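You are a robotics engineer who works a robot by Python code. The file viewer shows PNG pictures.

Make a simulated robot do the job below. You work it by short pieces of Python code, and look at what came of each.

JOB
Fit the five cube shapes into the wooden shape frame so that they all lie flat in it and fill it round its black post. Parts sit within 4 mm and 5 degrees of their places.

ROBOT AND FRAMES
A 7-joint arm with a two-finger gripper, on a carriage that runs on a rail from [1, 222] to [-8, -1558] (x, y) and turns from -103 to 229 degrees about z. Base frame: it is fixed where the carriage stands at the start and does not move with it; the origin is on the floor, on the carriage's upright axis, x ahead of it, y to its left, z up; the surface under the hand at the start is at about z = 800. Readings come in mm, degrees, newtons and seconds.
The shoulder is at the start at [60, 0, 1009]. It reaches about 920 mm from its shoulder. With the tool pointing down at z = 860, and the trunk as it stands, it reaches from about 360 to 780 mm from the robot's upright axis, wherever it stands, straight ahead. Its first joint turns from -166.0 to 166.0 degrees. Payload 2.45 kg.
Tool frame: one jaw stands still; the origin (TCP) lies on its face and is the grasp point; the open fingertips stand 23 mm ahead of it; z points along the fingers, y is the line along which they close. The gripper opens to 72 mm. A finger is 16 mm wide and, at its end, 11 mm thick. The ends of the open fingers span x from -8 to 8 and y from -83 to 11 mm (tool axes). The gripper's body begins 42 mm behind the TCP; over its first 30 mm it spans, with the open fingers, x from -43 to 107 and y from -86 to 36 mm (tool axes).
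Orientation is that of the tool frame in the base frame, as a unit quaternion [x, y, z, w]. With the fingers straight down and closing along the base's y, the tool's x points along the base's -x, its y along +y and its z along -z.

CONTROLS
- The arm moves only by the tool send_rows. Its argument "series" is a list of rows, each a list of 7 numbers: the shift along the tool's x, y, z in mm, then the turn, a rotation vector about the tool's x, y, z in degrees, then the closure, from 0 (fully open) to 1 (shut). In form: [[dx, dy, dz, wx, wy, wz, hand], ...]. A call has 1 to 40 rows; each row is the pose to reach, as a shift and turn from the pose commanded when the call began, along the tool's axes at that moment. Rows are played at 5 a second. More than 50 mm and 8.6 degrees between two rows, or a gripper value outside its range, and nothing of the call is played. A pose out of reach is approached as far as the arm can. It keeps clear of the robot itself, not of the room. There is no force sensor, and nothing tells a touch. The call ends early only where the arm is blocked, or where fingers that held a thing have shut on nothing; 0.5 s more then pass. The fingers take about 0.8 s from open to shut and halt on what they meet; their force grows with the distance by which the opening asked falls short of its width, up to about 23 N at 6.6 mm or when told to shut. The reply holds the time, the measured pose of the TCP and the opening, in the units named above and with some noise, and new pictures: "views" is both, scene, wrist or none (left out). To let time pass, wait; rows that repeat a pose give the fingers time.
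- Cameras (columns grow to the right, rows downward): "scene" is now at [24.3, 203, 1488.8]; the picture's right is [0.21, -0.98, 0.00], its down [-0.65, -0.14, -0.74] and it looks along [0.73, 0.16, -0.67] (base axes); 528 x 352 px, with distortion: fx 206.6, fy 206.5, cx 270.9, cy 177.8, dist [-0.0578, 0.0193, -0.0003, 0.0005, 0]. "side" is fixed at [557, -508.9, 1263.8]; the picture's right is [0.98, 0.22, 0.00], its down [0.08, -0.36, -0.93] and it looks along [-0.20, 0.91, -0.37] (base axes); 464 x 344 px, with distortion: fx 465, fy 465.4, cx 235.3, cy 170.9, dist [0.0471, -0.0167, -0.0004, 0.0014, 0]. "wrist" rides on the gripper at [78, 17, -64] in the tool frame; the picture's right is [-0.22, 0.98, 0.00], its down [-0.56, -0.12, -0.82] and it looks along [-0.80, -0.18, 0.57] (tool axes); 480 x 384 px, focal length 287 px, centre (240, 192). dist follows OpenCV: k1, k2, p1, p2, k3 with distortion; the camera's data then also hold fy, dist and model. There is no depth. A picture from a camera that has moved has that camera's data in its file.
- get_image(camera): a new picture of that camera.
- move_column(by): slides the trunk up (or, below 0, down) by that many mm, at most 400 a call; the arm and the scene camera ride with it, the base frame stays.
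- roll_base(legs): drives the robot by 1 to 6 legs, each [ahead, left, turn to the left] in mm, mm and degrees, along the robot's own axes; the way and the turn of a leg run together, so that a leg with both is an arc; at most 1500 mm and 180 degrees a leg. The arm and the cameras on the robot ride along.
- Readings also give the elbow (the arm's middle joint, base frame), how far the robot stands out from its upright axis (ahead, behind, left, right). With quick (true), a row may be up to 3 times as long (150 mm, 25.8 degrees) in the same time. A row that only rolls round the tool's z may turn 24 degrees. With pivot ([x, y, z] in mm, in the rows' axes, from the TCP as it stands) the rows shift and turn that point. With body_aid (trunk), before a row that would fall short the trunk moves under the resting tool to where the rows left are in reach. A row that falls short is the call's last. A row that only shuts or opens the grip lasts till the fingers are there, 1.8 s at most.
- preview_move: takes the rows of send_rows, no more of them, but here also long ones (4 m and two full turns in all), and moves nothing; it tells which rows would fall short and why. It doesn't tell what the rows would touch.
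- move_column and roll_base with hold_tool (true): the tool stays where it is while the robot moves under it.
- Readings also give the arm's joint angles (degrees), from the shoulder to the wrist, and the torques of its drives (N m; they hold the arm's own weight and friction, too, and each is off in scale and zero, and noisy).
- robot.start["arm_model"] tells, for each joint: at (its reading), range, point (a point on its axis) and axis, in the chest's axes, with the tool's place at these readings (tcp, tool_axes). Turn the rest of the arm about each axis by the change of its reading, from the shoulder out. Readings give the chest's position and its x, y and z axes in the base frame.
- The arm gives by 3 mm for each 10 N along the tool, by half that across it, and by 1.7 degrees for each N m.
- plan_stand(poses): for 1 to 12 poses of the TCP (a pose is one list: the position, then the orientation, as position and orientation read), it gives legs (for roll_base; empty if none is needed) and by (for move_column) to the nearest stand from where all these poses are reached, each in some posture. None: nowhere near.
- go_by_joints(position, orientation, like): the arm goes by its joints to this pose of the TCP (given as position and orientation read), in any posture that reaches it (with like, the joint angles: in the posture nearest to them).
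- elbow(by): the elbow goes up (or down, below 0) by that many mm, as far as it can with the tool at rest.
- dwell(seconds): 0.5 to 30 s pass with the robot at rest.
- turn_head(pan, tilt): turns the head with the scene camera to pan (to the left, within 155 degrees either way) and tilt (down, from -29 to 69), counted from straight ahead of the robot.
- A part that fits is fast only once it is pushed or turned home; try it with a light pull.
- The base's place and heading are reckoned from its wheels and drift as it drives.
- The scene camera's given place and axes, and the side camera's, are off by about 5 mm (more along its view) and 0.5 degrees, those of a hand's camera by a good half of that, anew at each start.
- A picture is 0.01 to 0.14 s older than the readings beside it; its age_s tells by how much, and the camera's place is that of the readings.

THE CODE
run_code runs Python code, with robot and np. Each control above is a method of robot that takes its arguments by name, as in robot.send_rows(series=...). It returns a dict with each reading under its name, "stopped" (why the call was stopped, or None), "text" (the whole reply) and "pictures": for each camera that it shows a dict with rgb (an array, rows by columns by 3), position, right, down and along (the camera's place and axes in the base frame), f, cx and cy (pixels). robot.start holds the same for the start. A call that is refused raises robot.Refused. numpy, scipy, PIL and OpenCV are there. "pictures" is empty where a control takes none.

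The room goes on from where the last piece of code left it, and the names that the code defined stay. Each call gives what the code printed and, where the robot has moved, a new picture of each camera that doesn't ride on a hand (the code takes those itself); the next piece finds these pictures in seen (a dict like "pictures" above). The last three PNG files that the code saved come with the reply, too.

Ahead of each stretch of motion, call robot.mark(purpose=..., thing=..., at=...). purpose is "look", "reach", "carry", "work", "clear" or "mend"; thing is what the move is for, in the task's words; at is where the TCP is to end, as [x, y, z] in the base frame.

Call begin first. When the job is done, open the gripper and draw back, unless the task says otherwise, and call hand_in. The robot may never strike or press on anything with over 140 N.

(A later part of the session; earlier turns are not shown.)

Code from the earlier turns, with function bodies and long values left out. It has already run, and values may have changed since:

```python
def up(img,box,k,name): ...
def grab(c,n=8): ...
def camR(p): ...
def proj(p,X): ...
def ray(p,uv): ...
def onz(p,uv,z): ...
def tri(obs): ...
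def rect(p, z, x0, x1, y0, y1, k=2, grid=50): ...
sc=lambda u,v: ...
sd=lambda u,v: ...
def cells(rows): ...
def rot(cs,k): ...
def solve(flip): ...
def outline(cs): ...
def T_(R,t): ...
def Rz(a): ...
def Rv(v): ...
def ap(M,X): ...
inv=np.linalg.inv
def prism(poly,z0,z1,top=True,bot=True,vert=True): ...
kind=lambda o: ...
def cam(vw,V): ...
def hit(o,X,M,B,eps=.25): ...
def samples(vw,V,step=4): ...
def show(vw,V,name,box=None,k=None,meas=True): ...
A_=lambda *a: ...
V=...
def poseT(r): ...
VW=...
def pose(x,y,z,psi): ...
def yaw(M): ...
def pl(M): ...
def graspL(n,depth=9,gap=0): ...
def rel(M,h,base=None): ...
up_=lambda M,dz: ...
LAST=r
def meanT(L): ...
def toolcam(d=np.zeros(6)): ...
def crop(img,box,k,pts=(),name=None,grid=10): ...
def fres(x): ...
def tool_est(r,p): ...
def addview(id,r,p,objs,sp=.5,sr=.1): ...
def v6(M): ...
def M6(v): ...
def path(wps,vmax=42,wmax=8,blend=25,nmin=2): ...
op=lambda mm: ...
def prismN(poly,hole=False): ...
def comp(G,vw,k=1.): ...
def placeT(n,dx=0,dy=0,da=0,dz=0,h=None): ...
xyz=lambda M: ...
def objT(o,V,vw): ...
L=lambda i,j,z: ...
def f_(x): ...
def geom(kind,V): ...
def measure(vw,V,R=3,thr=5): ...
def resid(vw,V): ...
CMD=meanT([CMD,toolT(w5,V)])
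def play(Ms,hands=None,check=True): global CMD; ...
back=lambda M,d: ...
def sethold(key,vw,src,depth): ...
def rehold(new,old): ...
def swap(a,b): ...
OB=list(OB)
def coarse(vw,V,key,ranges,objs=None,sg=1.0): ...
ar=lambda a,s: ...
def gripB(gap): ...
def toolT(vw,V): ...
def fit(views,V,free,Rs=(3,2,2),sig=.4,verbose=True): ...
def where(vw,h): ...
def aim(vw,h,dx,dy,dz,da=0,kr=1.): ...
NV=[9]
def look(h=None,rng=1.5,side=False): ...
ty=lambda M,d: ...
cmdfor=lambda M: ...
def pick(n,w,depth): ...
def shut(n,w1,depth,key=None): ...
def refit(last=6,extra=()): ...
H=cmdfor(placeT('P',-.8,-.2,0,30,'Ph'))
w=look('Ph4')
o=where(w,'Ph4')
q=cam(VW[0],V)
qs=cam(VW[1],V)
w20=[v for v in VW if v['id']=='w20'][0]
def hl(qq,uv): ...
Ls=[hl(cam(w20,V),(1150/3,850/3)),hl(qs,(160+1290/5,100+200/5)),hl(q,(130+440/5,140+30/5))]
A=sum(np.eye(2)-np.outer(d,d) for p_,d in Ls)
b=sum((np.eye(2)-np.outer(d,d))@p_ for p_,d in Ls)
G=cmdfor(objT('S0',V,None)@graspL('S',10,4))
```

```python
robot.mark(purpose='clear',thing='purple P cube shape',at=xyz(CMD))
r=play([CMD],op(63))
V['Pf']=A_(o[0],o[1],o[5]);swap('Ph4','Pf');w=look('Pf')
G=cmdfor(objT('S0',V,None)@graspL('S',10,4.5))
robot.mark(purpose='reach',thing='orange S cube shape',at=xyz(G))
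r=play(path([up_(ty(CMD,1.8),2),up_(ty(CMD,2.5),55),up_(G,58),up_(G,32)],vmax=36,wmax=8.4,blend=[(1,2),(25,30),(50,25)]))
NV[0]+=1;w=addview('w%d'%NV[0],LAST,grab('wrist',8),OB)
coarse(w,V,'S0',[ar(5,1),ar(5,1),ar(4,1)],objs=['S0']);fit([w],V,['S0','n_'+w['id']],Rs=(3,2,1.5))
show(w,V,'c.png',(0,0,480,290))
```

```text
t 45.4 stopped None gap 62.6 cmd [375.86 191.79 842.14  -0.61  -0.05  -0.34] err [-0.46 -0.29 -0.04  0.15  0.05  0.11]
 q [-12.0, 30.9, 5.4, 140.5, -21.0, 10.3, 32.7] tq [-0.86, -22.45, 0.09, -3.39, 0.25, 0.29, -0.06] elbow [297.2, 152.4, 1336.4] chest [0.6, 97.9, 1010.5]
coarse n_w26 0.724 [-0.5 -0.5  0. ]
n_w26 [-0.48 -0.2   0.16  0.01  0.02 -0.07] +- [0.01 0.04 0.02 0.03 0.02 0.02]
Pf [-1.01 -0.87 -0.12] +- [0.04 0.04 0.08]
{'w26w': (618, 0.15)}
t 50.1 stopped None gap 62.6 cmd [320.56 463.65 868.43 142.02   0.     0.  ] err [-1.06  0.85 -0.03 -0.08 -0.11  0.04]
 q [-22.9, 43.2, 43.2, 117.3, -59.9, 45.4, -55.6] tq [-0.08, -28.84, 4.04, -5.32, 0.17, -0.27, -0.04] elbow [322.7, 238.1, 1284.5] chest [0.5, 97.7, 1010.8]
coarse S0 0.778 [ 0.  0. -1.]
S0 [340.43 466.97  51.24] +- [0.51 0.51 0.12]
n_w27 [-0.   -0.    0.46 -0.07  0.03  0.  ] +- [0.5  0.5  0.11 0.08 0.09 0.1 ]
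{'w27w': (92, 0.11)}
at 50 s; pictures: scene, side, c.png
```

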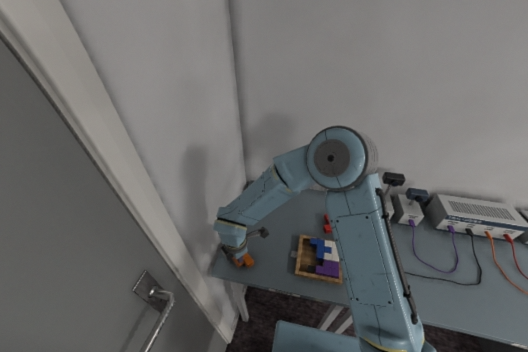

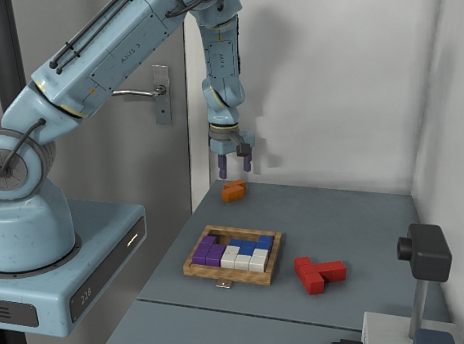

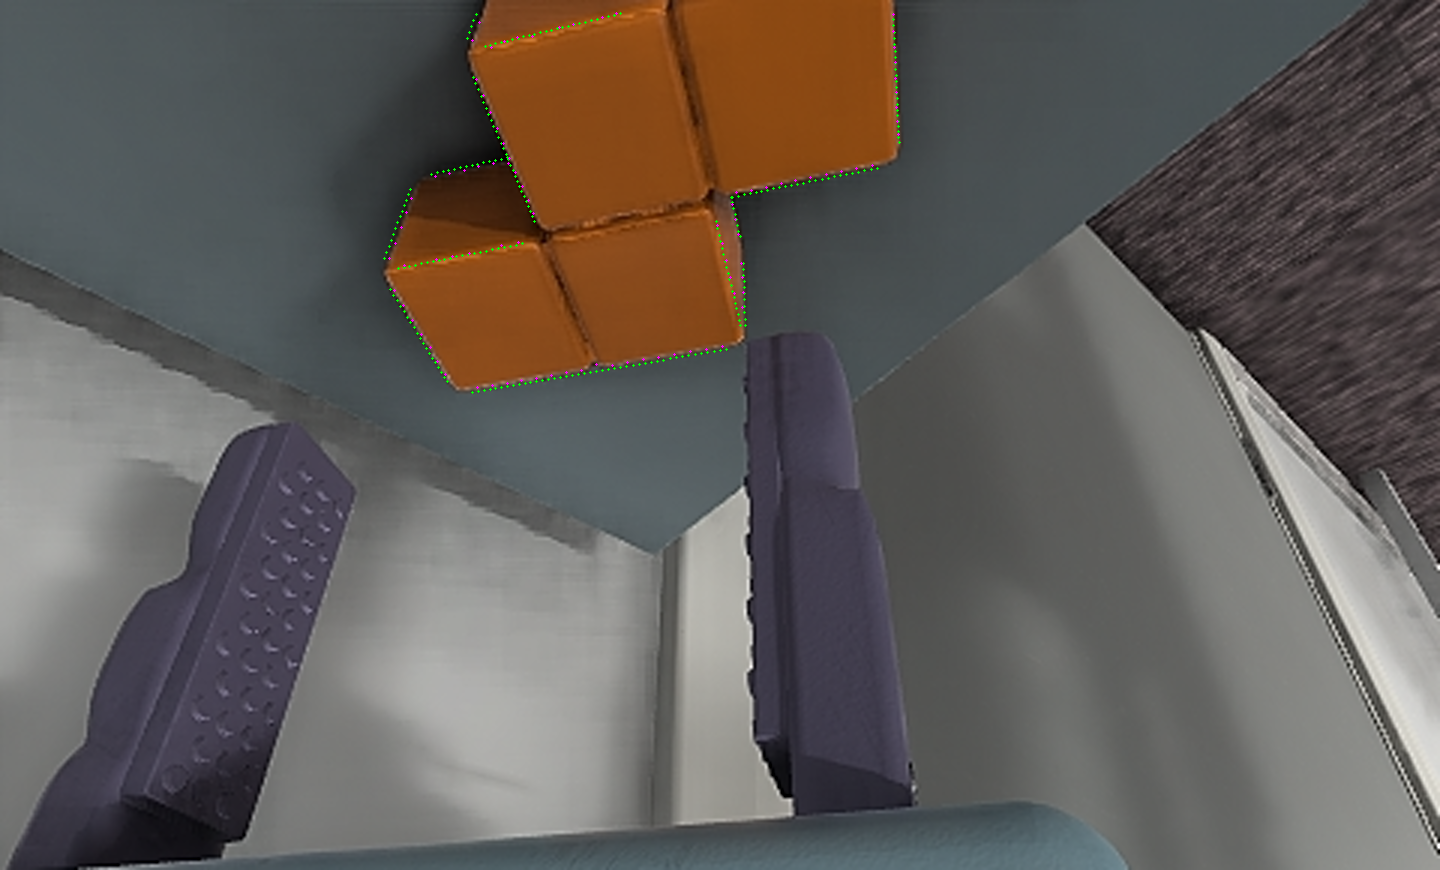

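```python
def pick(n,w,depth):
    O=objT(n+'0',V,None);G3=comp(O@graspL(n,depth,4),w);G=comp(O@graspL(n,depth,1.9),w)
    play(path([up_(G3,depth+3),up_(G3,5),G],vmax=14,blend=6))
    w1=look(None);d=(inv(toolT(w1,V))@O@graspL(n,depth))[:3,3];print('grasp in tool',d.round(2));assert np.abs(d-[0,-1.9,0]).max()<2.5
    return w1
w1=pick('S',w,10.5)
w=shut('S',w1,10.5)
assert 46<LAST['finger_gap']<50 and np.abs(V['Sh']).max()<2.5
robot.mark(purpose='carry',thing='orange S cube shape',at=xyz(placeT('S',h='Sh')))
H=cmdfor(placeT('S',0,.5,0,30,'Sh'))
r=play(path([up_(CMD,52),up_(H,22),H],vmax=30,blend=[(25,40),(40,16)]))
rehold('Sh2','Sh');swap('Sh','Sh2');w=look('Sh2',2.5,side=True)
refit(6,['Uf','Ff','Pf','Sh2','Sh'])
where(w,'Sh2')
show(w,V,'c.png',(0,0,480,290));show(VW[-1],V,'b.png',(170,200,360,305))
```

```text
t 51.3 stopped None gap 62.6 cmd [321.93 464.17 836.52 141.24   0.1   -0.03] err [ 0.77 -0.07 -1.12  0.48 -0.21  0.06]
 q [-25.3, 46.4, 39.4, 117.4, -62.8, 41.3, -50.9] tq [-0.55, -29.9, 3.84, -5.18, 0.14, -0.21, -0.06] elbow [334.3, 255.5, 1267.0] chest [0.6, 97.9, 1010.8]
coarse n_w28 0.769 [-0.5  0.  -1.5]
n_w28 [-0.52 -0.06 -0.81 -0.05 -0.04  0.05] +- [0.05 0.04 0.06 0.07 0.08 0.05]
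{'w28w': (145, 0.11)}
grasp in tool [-1.21 -1.94  0.51]
t 52.4 stopped None gap 48.7 cmd [321.93 464.17 836.52 141.24   0.1   -0.03] err [ 0.77 -0.07 -0.92 -0.14 -0.21  0.07]
 q [-25.4, 46.3, 39.4, 117.3, -62.7, 41.3, -50.5] tq [-0.38, -29.37, 4.1, -5.01, 0.15, -0.12, -0.06] elbow [334.3, 255.5, 1267.0] chest [0.6, 97.8, 1010.8]
before [ 1.96  1.08 -0.46 -0.08 -0.17 -0.42]
coarse Sh 0.71 [-1.  -0.5]
Sh [ 0.88  0.85 -0.15 -0.34 -0.39  0.28] +- [0.06 0.04 0.06 0.17 0.15 0.08]
{'w29w': (134, 0.09)}
t 55.2 stopped None gap 48.7 cmd [414.77 256.   872.41  89.4    0.34   0.38] err [-0.47 -0.9  -0.91 -0.05 -0.09  0.18]
 q [2.6, 34.1, 33.1, 128.9, -48.1, 32.0, -35.1] tq [-0.82, -25.67, 2.48, -5.29, 0.09, -0.05, -0.09] elbow [316.6, 107.5, 1328.4] chest [0.6, 97.2, 1009.0]
coarse n_w30 0.823 [ 0.  -0.5 -1. ]
n_w30 [-0.16 -0.31 -0.71  0.   -0.04 -0.07] +- [0.05 0.08 0.03 0.05 0.05 0.03]
Sh2 [ 0.88  0.86 -0.07 -0.05 -0.33  0.35] +- [0.06 0.04 0.06 0.17 0.15 0.08]
{'w30w': (544, 0.06)}
cube [24.9   0.36 24.62] +- [0.02 0.01 0.04]
zt [799.63] +- [0.65]
frame [400.88 205.47  -0.36] +- [0.14 0.15 0.04]
fdim [62.97 74.86  6.07 17.85] +- [0.05 0.06 0.05 0.05]
post [-50.06  24.71  11.86  21.77] +- [0.05 0.03 0.03 0.07]
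c_wrist [-5.25 -1.31  2.92 -0.05 -0.14  0.02] +- [0.24 0.48 0.46 0.03 0.04 0.03]
bev [0.9  2.01] +- [0.03 0.01]
toff [ 1.32  1.11 -0.93] +- [0.31 0.28 0.71]
Uf [ 0.12 -1.02  0.03] +- [0.04 0.04 0.07]
Ff [ 0.67 -1.04 -0.28] +- [0.04 0.03 0.05]
Pf [-0.96 -0.99 -0.09] +- [0.05 0.04 0.08]
Sh [ 0.88  0.87 -0.22 -0.38 -0.37  0.26] +- [0.26 0.3  0.6  0.17 0.15 0.09]
Sh2 [ 0.85  0.9  -0.13  0.05 -0.23  0.34] +- [0.26 0.3  0.6  0.17 0.15 0.09]
{'w26w': (620, 0.12), 'w27w': (92, 0.1), 'w28w': (145, 0.1), 'w29w': (133, 0.09), 'w30w': (547, 0.06), 'w30s': (373, 0.18)}
S off its place: xyz, rx ry rz [ 0.44 -0.04 29.83  0.41  0.26  0.12]  tool-cmd [-0.81 -1.94  0.54  0.02  0.02  0.1 ]
at 55 s; pictures: scene, side, c.png, b.png
```

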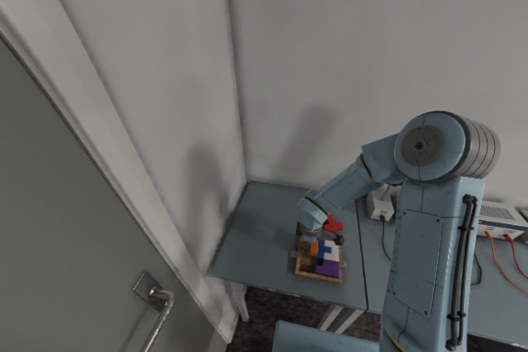

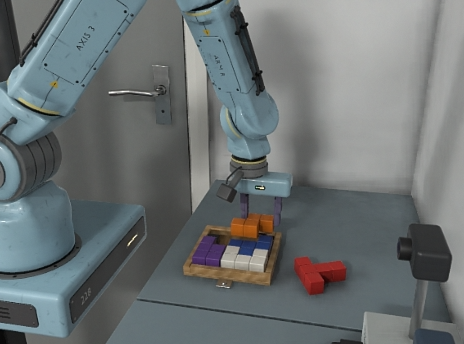

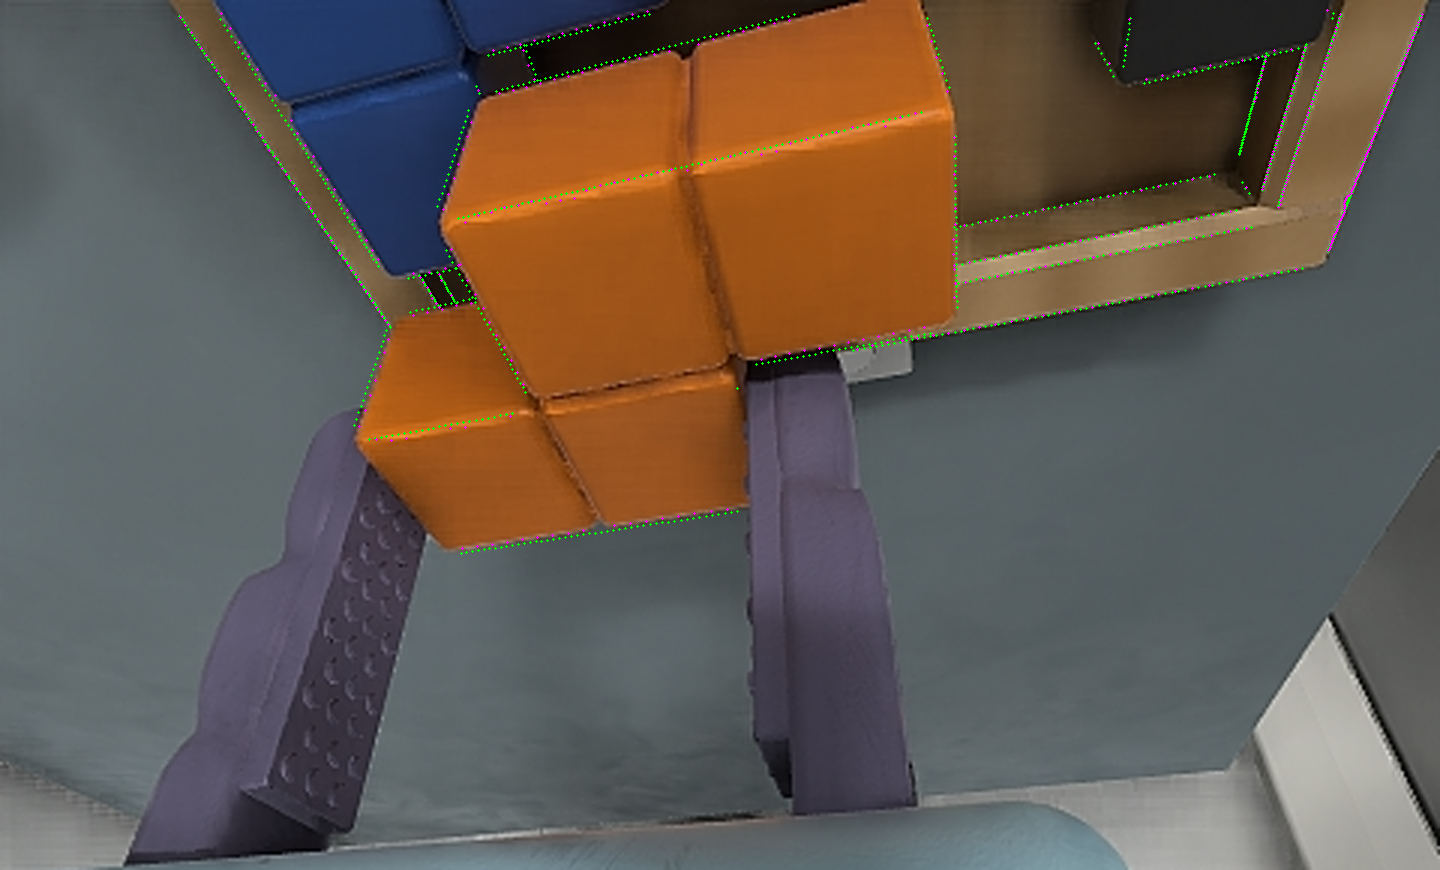

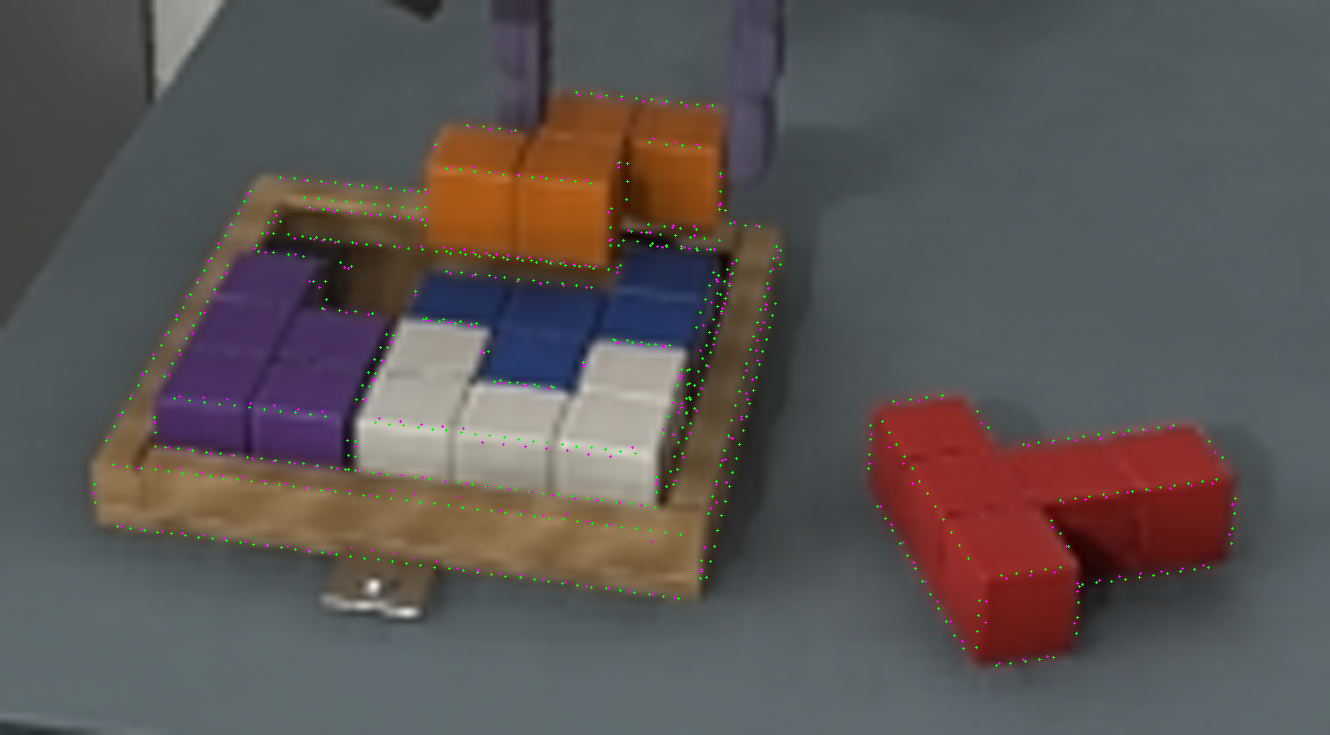

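```python
V['Sh2']=(V['Sh']+V['Sh2'])/2
r=play(path([aim(w,'Sh2',-.7,-.1,27),aim(w,'Sh2',-.6,-.4,7),aim(w,'Sh2',.6,-1.0,.5)],vmax=6,blend=2))
rehold('Sh3','Sh2');swap('Sh2','Sh3');w=look('Sh3');o=where(w,'Sh3')
show(w,V,'c.png',(0,0,480,290))
```

```text
t 57.0 stopped None gap 48.7 cmd [414.8  255.2  843.05  89.32   0.14   0.2 ] err [0.2  0.1  1.45 0.03 0.34 0.29]
 q [-1.2, 37.1, 28.3, 129.4, -51.2, 27.1, -29.9] tq [-0.64, -26.58, 2.05, -4.23, 0.09, -0.12, -0.04] elbow [332.2, 122.7, 1313.2] chest [0.5, 97.1, 1009.0]
coarse n_w31 0.764 [ 0.   0.  -0.5]
n_w31 [-0.02  0.05 -0.32  0.07  0.07 -0.01] +- [0.02 0.04 0.02 0.04 0.04 0.03]
Sh3 [ 0.74  0.91 -0.07  0.34  0.05  0.33] +- [0.13 0.09 0.08 0.19 0.26 0.19]
{'w31w': (475, 0.07)}
S off its place: xyz, rx ry rz [0.27 0.38 2.06 0.73 0.43 0.12]  tool-cmd [-0.99 -0.75  2.05  0.11  0.25  0.18]
at 57 s; pictures: scene, side, c.png
```

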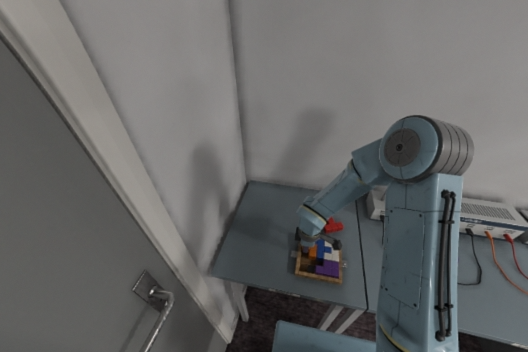

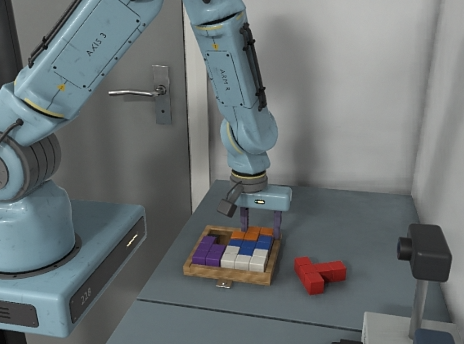

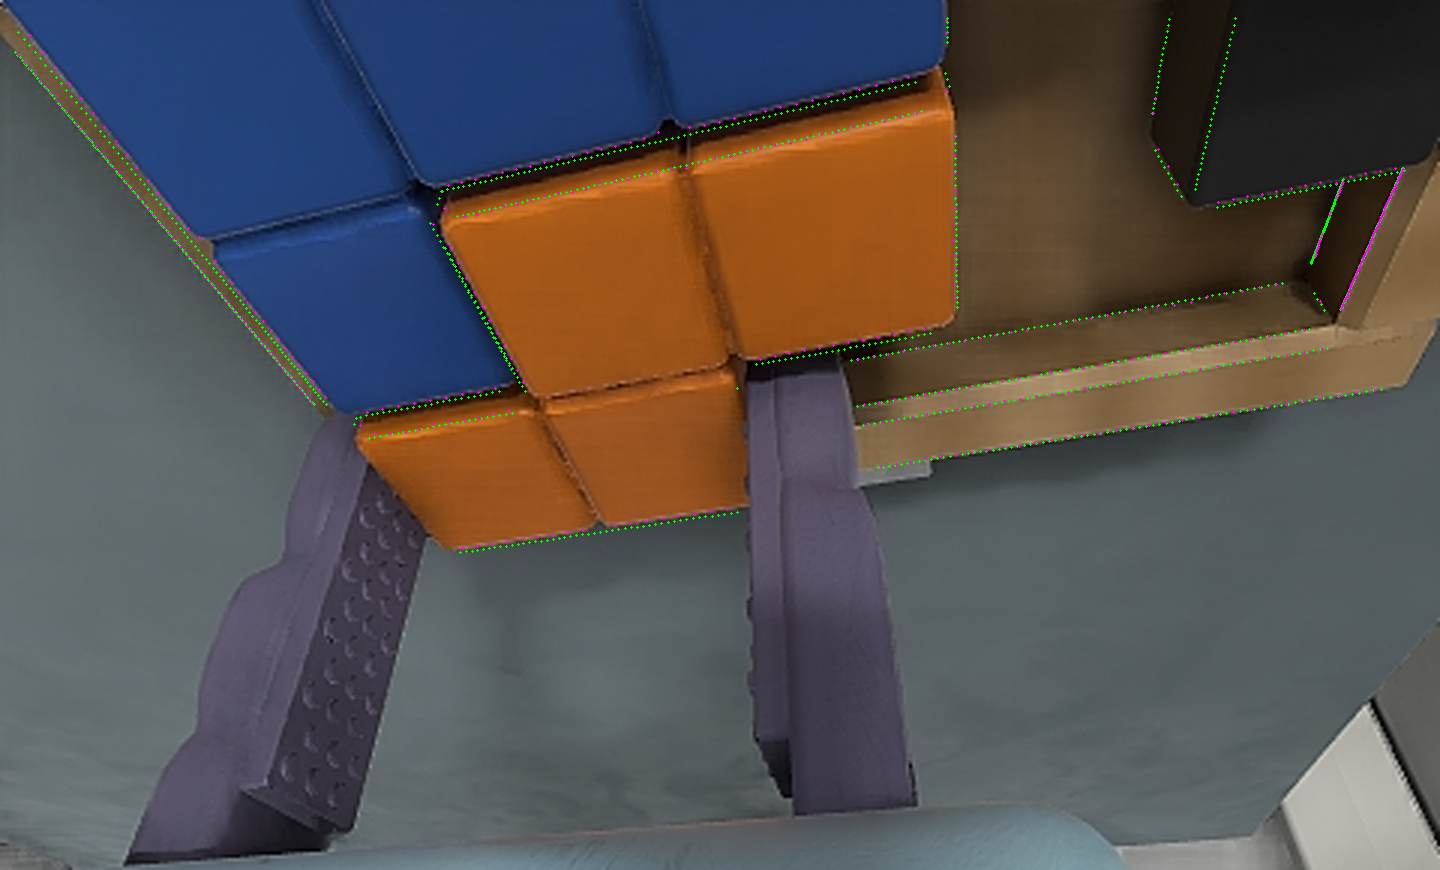

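```python
r=play(path([aim(w,'Sh3',.7,-1.0,.5,kr=.5)],vmax=6))
w=look('Sh3');o=where(w,'Sh3')
if o[1]<0 and o[2]<1.8:
    robot.mark(purpose='clear',thing='orange S cube shape',at=xyz(CMD))
    r=play([CMD],op(60))
    V['Sf']=A_(o[0],o[1],o[5]);swap('Sh3','Sf');w=look('Sf')
show(w,V,'c.png',(0,0,480,290))
```

```text
t 57.7 stopped None gap 48.7 cmd [414.98 254.32 841.25  89.25  -0.46  -0.14] err [-0.08  0.98  0.35  0.34 -0.02 -0.19]
 q [-2.9, 36.9, 26.6, 129.6, -52.4, 26.5, -28.1] tq [-0.02, -25.98, 1.65, -4.39, 0.1, 0.07, -0.08] elbow [331.1, 126.8, 1313.9] chest [0.3, 97.4, 1009.0]
coarse n_w32 0.749 [ 0.5  0.  -1. ]
n_w32 [ 0.42 -0.2  -0.76 -0.06 -0.06  0.13] +- [0.02 0.04 0.02 0.03 0.04 0.03]
Sh3 [ 0.81  0.85 -0.04  0.24 -0.15  0.23] +- [0.16 0.09 0.09 0.2  0.31 0.27]
{'w32w': (471, 0.07)}
S off its place: xyz, rx ry rz [ 0.64 -1.08  0.3  -0.12 -0.4   0.05]  tool-cmd [-1.28 -0.79  1.78  0.21  0.11 -0.11]
t 58.3 stopped None gap 59.4 cmd [414.98 254.32 841.25  89.25  -0.46  -0.14] err [ 0.02 -1.12  0.35  0.26  0.06 -0.11]
 q [-2.8, 37.0, 26.5, 129.7, -52.4, 26.3, -28.1] tq [-1.01, -26.3, 1.88, -4.13, 0.08, -0.16, -0.05] elbow [330.7, 130.5, 1309.8] chest [0.4, 97.1, 1009.0]
coarse n_w33 0.771 [-0.5  0.5  0.5]
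n_w33 [-0.58  0.65  0.34  0.   -0.03 -0.01] +- [0.02 0.03 0.02 0.02 0.03 0.03]
Sf [ 0.93 -1.13 -0.04] +- [0.04 0.05 0.1 ]
{'w33w': (488, 0.08)}
at 58 s; pictures: scene, side, c.png
```

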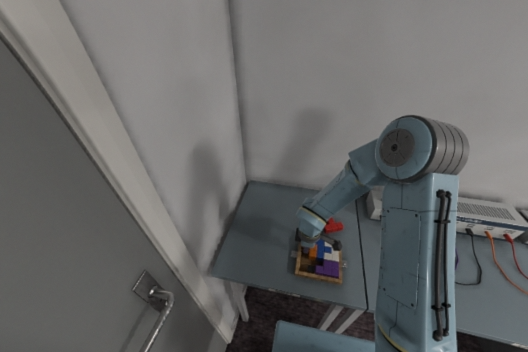

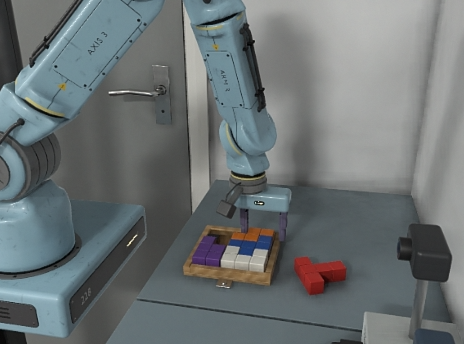

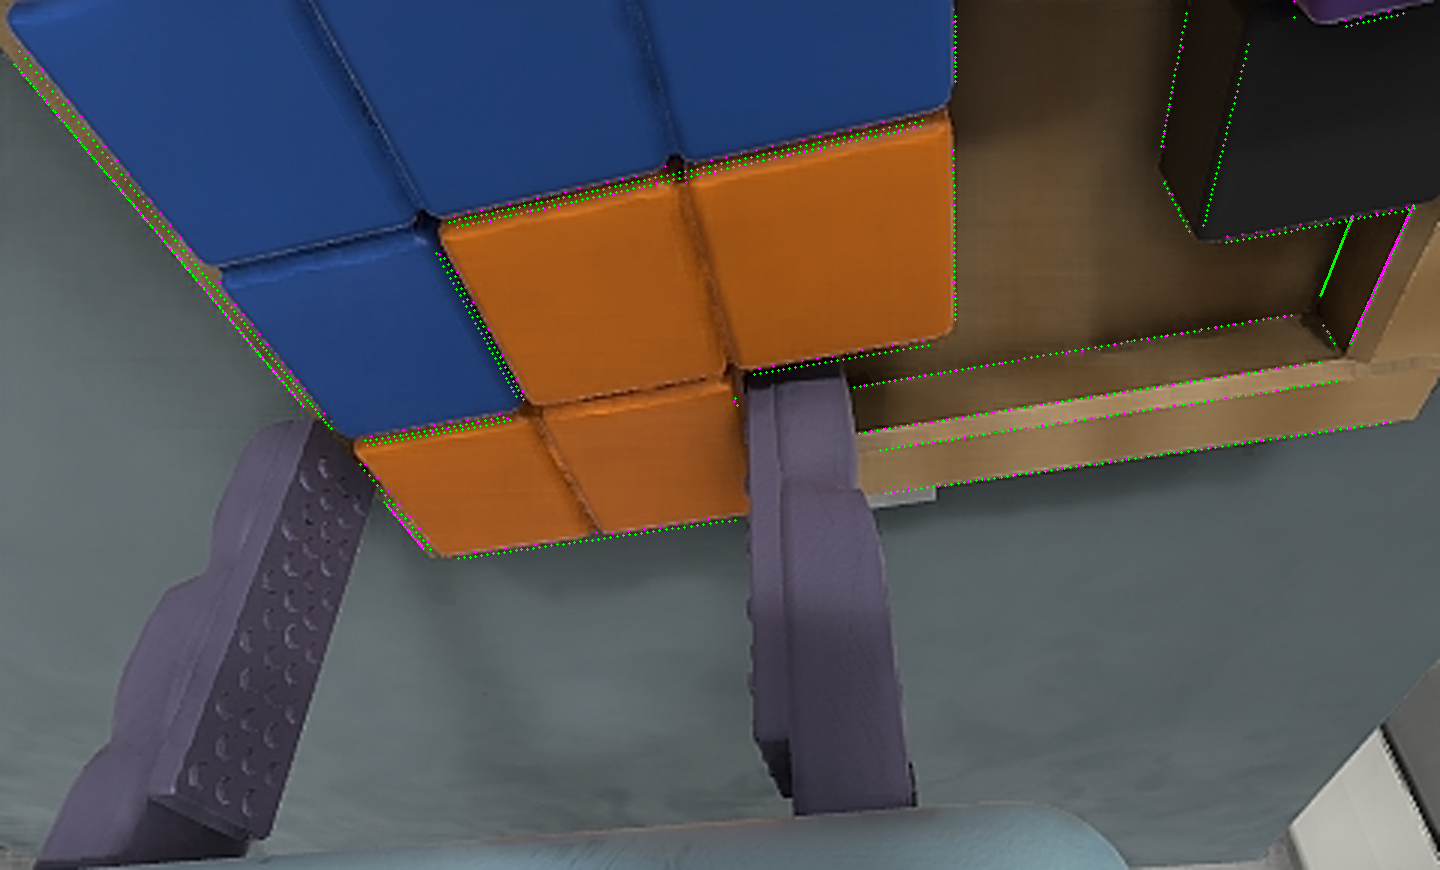

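```python
byid=lambda i:[v for v in VW if v['id']==i][0]
q0=cam(byid('w0'),V);q1=cam(byid('w1'),V)
print('box foot',onz(q1,[[414/2,252/2],[331/2,266/2]],800).round())
print('box top',tri([(q0,A_(440/2,300/2)),(q1,A_(323/2,322/2))]))
print('cam head',tri([(q0,A_(449/2,442/2)),(q1,A_(322/2,457/2))]))
G=cmdfor(objT('T0',V,None)@graspL('T',10,4.5));print(v6(G).round(1),ap(G,[[20,-86,-42],[-20,-86,-42],[107,36,-45],[107,0,-45]]).round())
```

```text
box foot [[618.   6. 800.]
 [617. -71. 800.]]
box top (array([609.5, -63.5, 871.8]), [array([0.2, 1.1]), array([-0.2, -1. ])])
cam head (array([644.5, -62.6, 977. ]), [array([0. , 0.3]), array([-0. , -0.3])])
[531.7 128.4 836.3 114.6   0.    0. ] [[618. 146. 878.]
 [602. 182. 878.]
 [543.  16. 881.]
 [576.  31. 881.]]
at 58 s; pictures: none, as the robot has not moved
```

```python
robot.mark(purpose='reach',thing='red T cube shape',at=xyz(G))
Ms=path([up_(ty(CMD,1.8),2),up_(ty(CMD,2.5),50),up_(G,55),up_(G,30)],vmax=36,wmax=8.4,blend=[(1,2),(25,30),(45,22)])
r=play(Ms,list(op(60)+np.clip((np.arange(len(Ms))-2)/3,0,1)*(op(37)-op(60))))
w=look('T0',2.5,side=True)
show(w,V,'c.png',(0,0,480,290));show(VW[-1],V,'b.png',(170,200,360,305))
```

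```text
t 60.6 stopped None gap 37.2 cmd [531.73 128.36 866.32 114.58   0.     0.  ] err [ 1.17  0.04  1.48 -0.08 -0.01  0.41]
 q [23.5, 43.3, 37.7, 112.3, -53.5, 45.5, -85.8] tq [-1.17, -29.72, 3.56, -5.61, 0.12, -0.25, -0.06] elbow [345.9, 3.3, 1283.5] chest [0.4, 97.1, 1009.0]
coarse n_w34 0.817 [0.  0.5 0. ]
n_w34 [-0.77  0.8  -0.05  0.09  0.1  -0.05] +- [0.08 0.08 0.11 0.04 0.03 0.04]
T0 [549.49 162.64 114.77] +- [0.09 0.1  0.09]
{'w34w': (469, 0.16)}
at 61 s; pictures: scene, side, c.png, b.png
```

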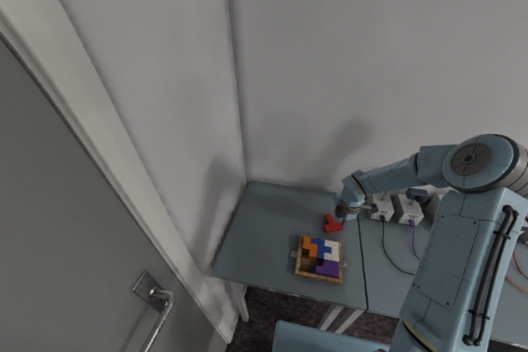

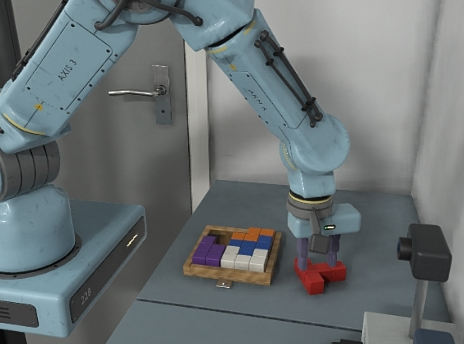

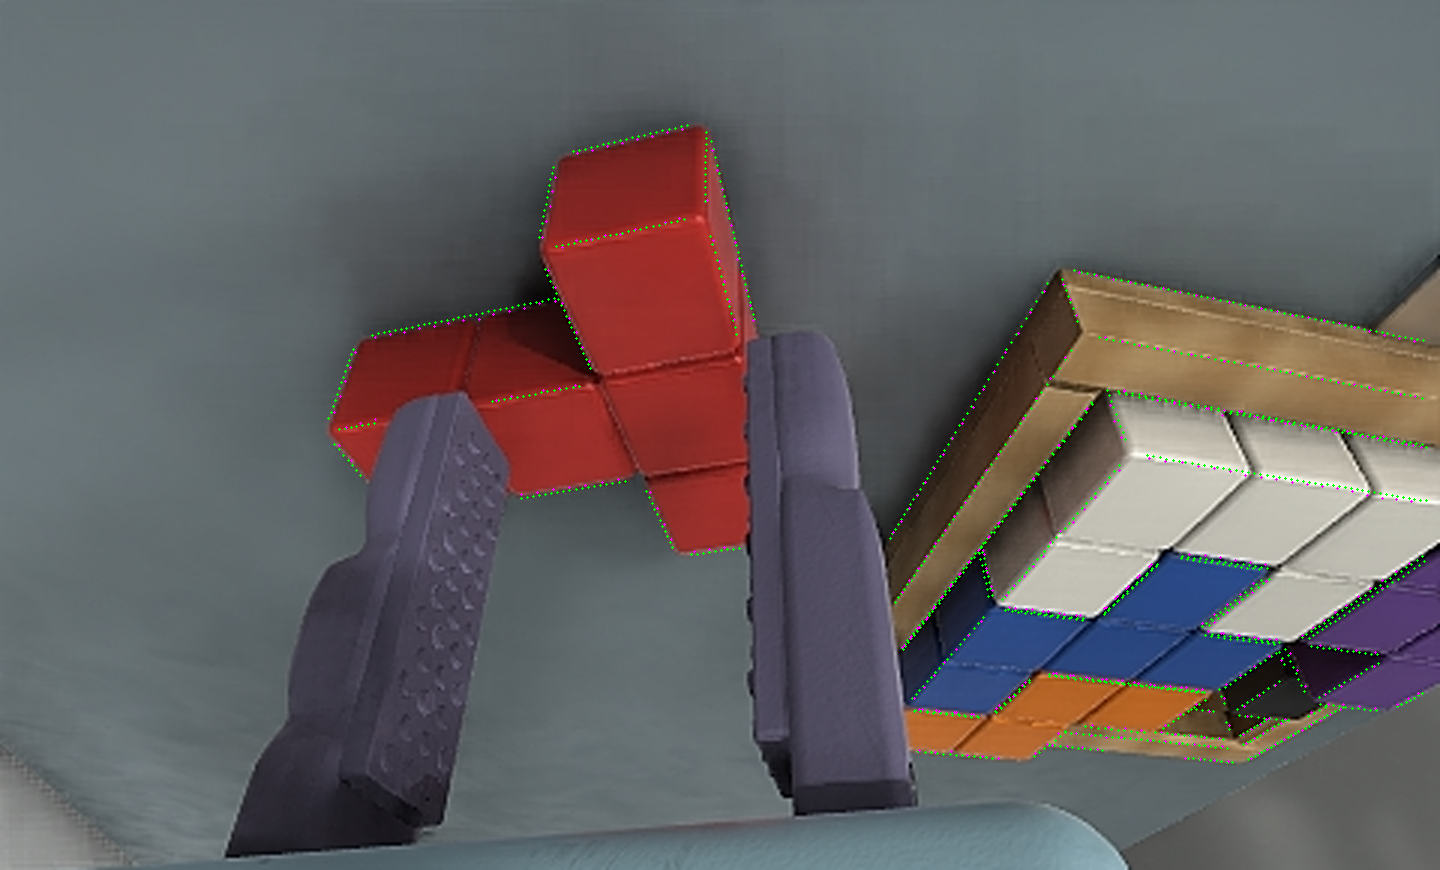

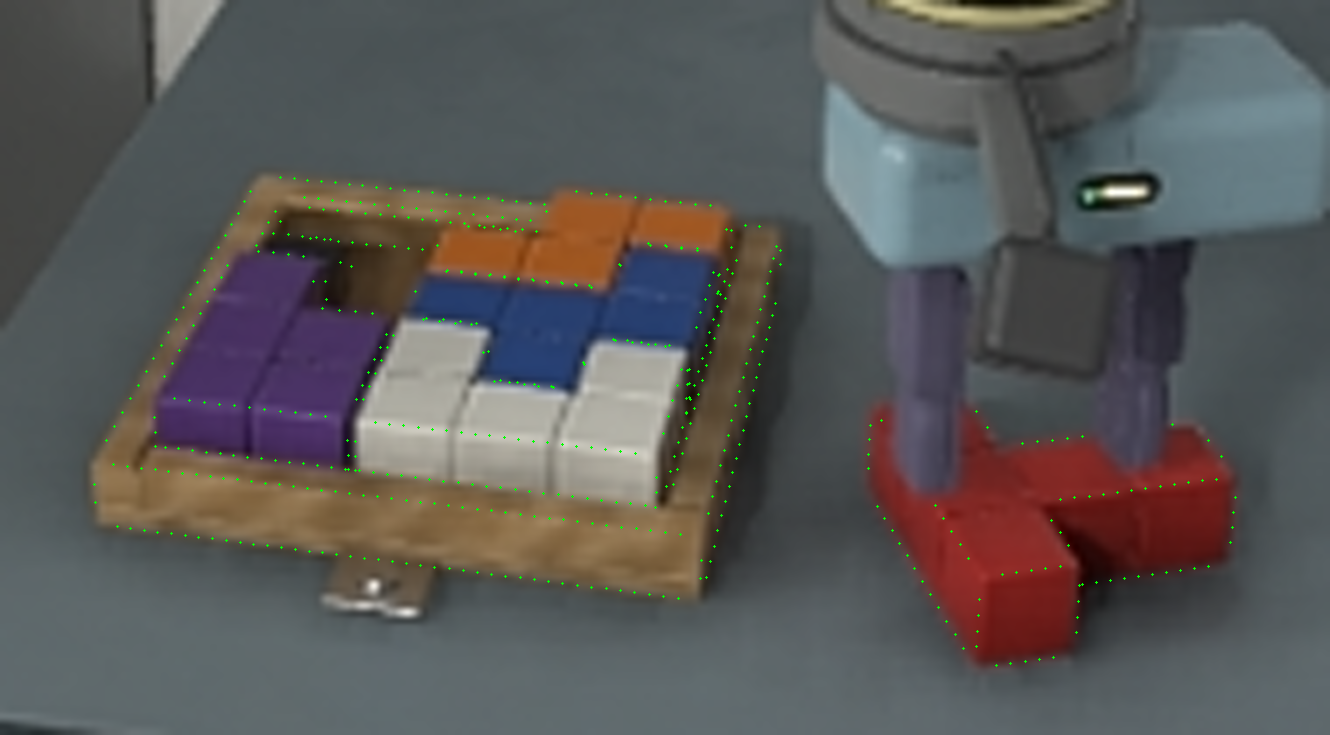

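```python
w1=pick('T',w,10.3)
w=shut('T',w1,10.3)
assert 22<LAST['finger_gap']<25 and np.abs(V['Th']).max()<2.5
robot.mark(purpose='carry',thing='red T cube shape',at=xyz(placeT('T',h='Th')))
H=cmdfor(placeT('T',-.1,.3,0,29,'Th'))
r=play(path([up_(CMD,55),up_(H,20),H],vmax=30,blend=[(22,30),(30,15)]))
rehold('Th2','Th');swap('Th','Th2');w=look('Th2',2.5,side=True)
refit(9,['Uf','Ff','Pf','Sf','Th2','Th'])
where(w,'Th2')
show(w,V,'c.png',(0,0,480,290));show(VW[-1],V,'b.png',(170,200,360,305))
```

```text
t 62.0 stopped None gap 37.2 cmd [533.69 129.19 835.38 114.69  -0.    -0.14] err [-0.29 -1.39  0.52 -0.1   0.14 -0.08]
 q [22.2, 46.8, 35.8, 112.5, -57.4, 41.7, -80.8] tq [0.05, -31.52, 4.13, -5.37, 0.24, -0.11, -0.1] elbow [361.7, -1.8, 1264.2] chest [0.5, 97.1, 1009.1]
coarse n_w35 0.807 [-0.5  0.   0. ]
n_w35 [-1.17  0.03  0.1   0.07  0.04  0.01] +- [0.05 0.05 0.06 0.04 0.03 0.03]
{'w35w': (355, 0.2)}
grasp in tool [-0.8  -2.38 -0.96]
t 62.8 stopped None gap 23.6 cmd [533.69 129.19 835.38 114.69  -0.    -0.14] err [-0.29 -1.39  0.82 -0.1   0.07 -0.17]
 q [22.2, 46.8, 35.7, 112.5, -57.4, 41.7, -80.8] tq [-0.44, -30.73, 3.84, -5.19, 0.16, -0.14, -0.05] elbow [361.7, -1.8, 1264.2] chest [0.5, 97.1, 1009.1]
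before [ 0.87 -2.15  0.85  0.27 -0.03  0.1 ]
coarse Th 0.719 [0. 2.]
Th [ 1.15 -0.74  0.47  0.01  0.29 -0.73] +- [0.19 0.14 0.18 0.17 0.22 0.1 ]
{'w36w': (341, 0.24)}
t 67.0 stopped None gap 23.1 cmd [351.01 267.31 870.5    0.37  -0.01  -0.29] err [-0.01  0.19  1.2   0.32 -0.22  0.17]
 q [-22.8, 26.7, 9.0, 138.4, -20.5, 18.2, 41.0] tq [-0.46, -22.86, 0.54, -4.32, 0.13, 0.21, -0.13] elbow [258.8, 187.3, 1351.7] chest [0.5, 97.2, 1009.1]
coarse n_w37 0.817 [0. 1. 0.]
n_w37 [-0.24  0.69  0.25 -0.04  0.35  0.01] +- [0.07 0.07 0.12 0.06 0.05 0.03]
Th2 [ 1.43 -0.94  0.21  0.02 -0.47 -0.69] +- [0.19 0.14 0.18 0.17 0.22 0.1 ]
{'w37w': (384, 0.18)}
cube [24.93  0.37 24.57] +- [0.02 0.01 0.03]
zt [799.65] +- [0.62]
frame [400.97 205.34  -0.35] +- [0.11 0.11 0.04]
fdim [63.01 74.92  5.95 17.65] +- [0.05 0.05 0.03 0.03]
post [-50.08  24.79  11.9   21.52] +- [0.04 0.03 0.02 0.05]
c_wrist [-5.24 -1.29  2.93 -0.04 -0.15  0.01] +- [0.24 0.48 0.45 0.02 0.04 0.03]
bev [0.83 2.01] +- [0.03 0.01]
toff [ 1.25  1.19 -0.94] +- [0.3  0.27 0.7 ]
Uf [ 0.13 -0.95  0.08] +- [0.03 0.03 0.06]
Ff [ 0.69 -1.03 -0.15] +- [0.03 0.02 0.03]
Pf [-0.97 -0.92 -0.01] +- [0.04 0.03 0.06]
Sf [ 0.92 -1.21 -0.06] +- [0.04 0.05 0.09]
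Th [ 1.28 -0.79  0.39  0.    0.27 -0.72] +- [0.35 0.29 0.62 0.17 0.23 0.11]
Th2 [ 1.47 -0.94  0.21  0.04 -0.42 -0.67] +- [0.34 0.28 0.61 0.16 0.22 0.1 ]
{'w34w': (472, 0.16), 'w34s': (346, 0.17), 'w35w': (356, 0.16), 'w36w': (358, 0.17), 'w37w': (393, 0.17), 'w37s': (309, 0.24)}
T off its place: xyz, rx ry rz [ 0.4   0.54 29.06 -0.16 -0.25  0.33]  tool-cmd [-0.94  1.43  1.25  0.28 -0.19  0.46]
at 67 s; pictures: scene, side, c.png, b.png
```

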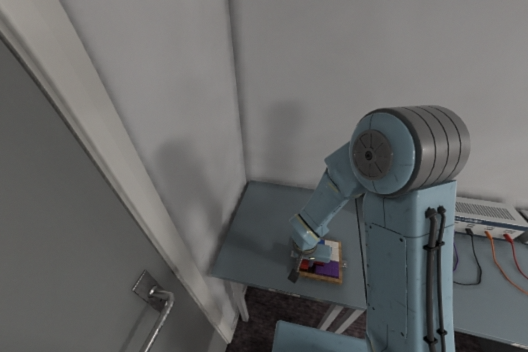

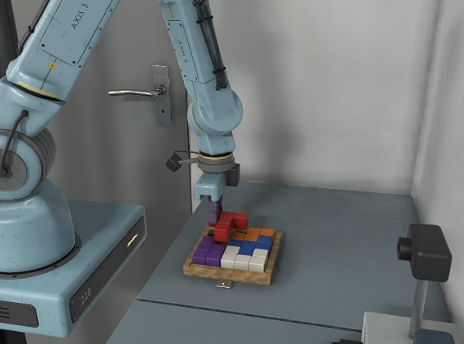

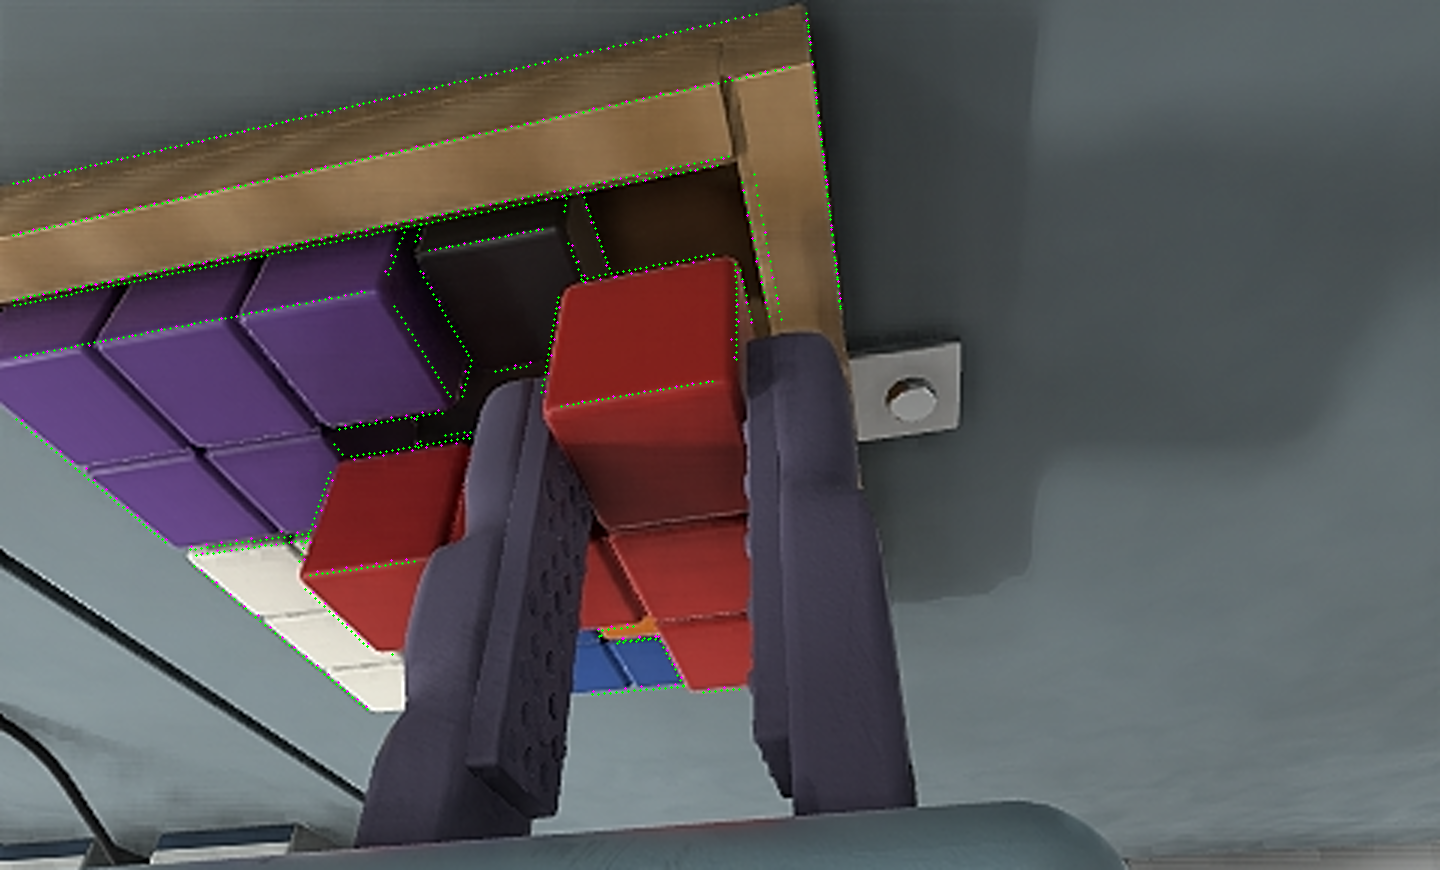

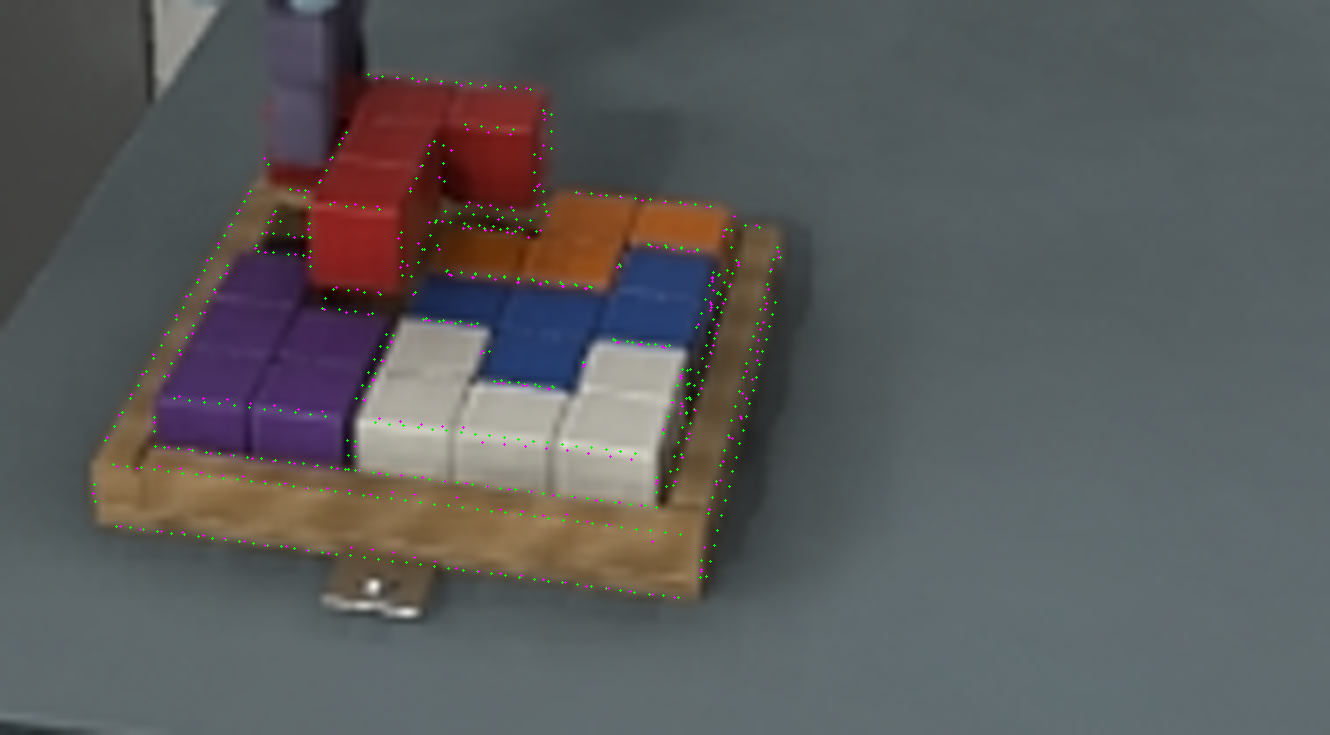

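```python
V['Th2']=(V['Th']+2*V['Th2'])/3
r=play(path([aim(w,'Th2',.1,.3,26.5),aim(w,'Th2',.1,.3,18)],vmax=5,blend=2))
rehold('Th3','Th2');swap('Th2','Th3');w=look('Th3');o=where(w,'Th3')
show(w,V,'c.png',(0,0,480,290))
```

```text
t 68.2 stopped None gap 23.1 cmd [350.93 267.05 859.47   0.06   0.17  -0.27] err [-0.13 -1.25  0.73 -0.06  0.29  0.27]
 q [-22.8, 28.3, 8.4, 138.8, -19.9, 15.5, 41.9] tq [0.31, -22.21, 0.08, -3.61, 0.12, -0.01, -0.11] elbow [266.1, 188.2, 1346.7] chest [0.4, 97.1, 1009.1]
coarse n_w38 0.842 [-0.5  0.5 -0.5]
n_w38 [-0.57  0.37 -0.06  0.1   0.27 -0.05] +- [0.06 0.05 0.1  0.05 0.05 0.03]
Th3 [ 1.38 -0.9   0.2  -0.05 -0.24 -0.66] +- [0.21 0.15 0.19 0.19 0.26 0.11]
{'w38w': (426, 0.25)}
T off its place: xyz, rx ry rz [ 0.02 -0.24 18.21  0.22  0.03 -0.17]  tool-cmd [-0.85  0.8   1.69  0.08  0.1   0.53]
at 68 s; pictures: scene, side, c.png
```

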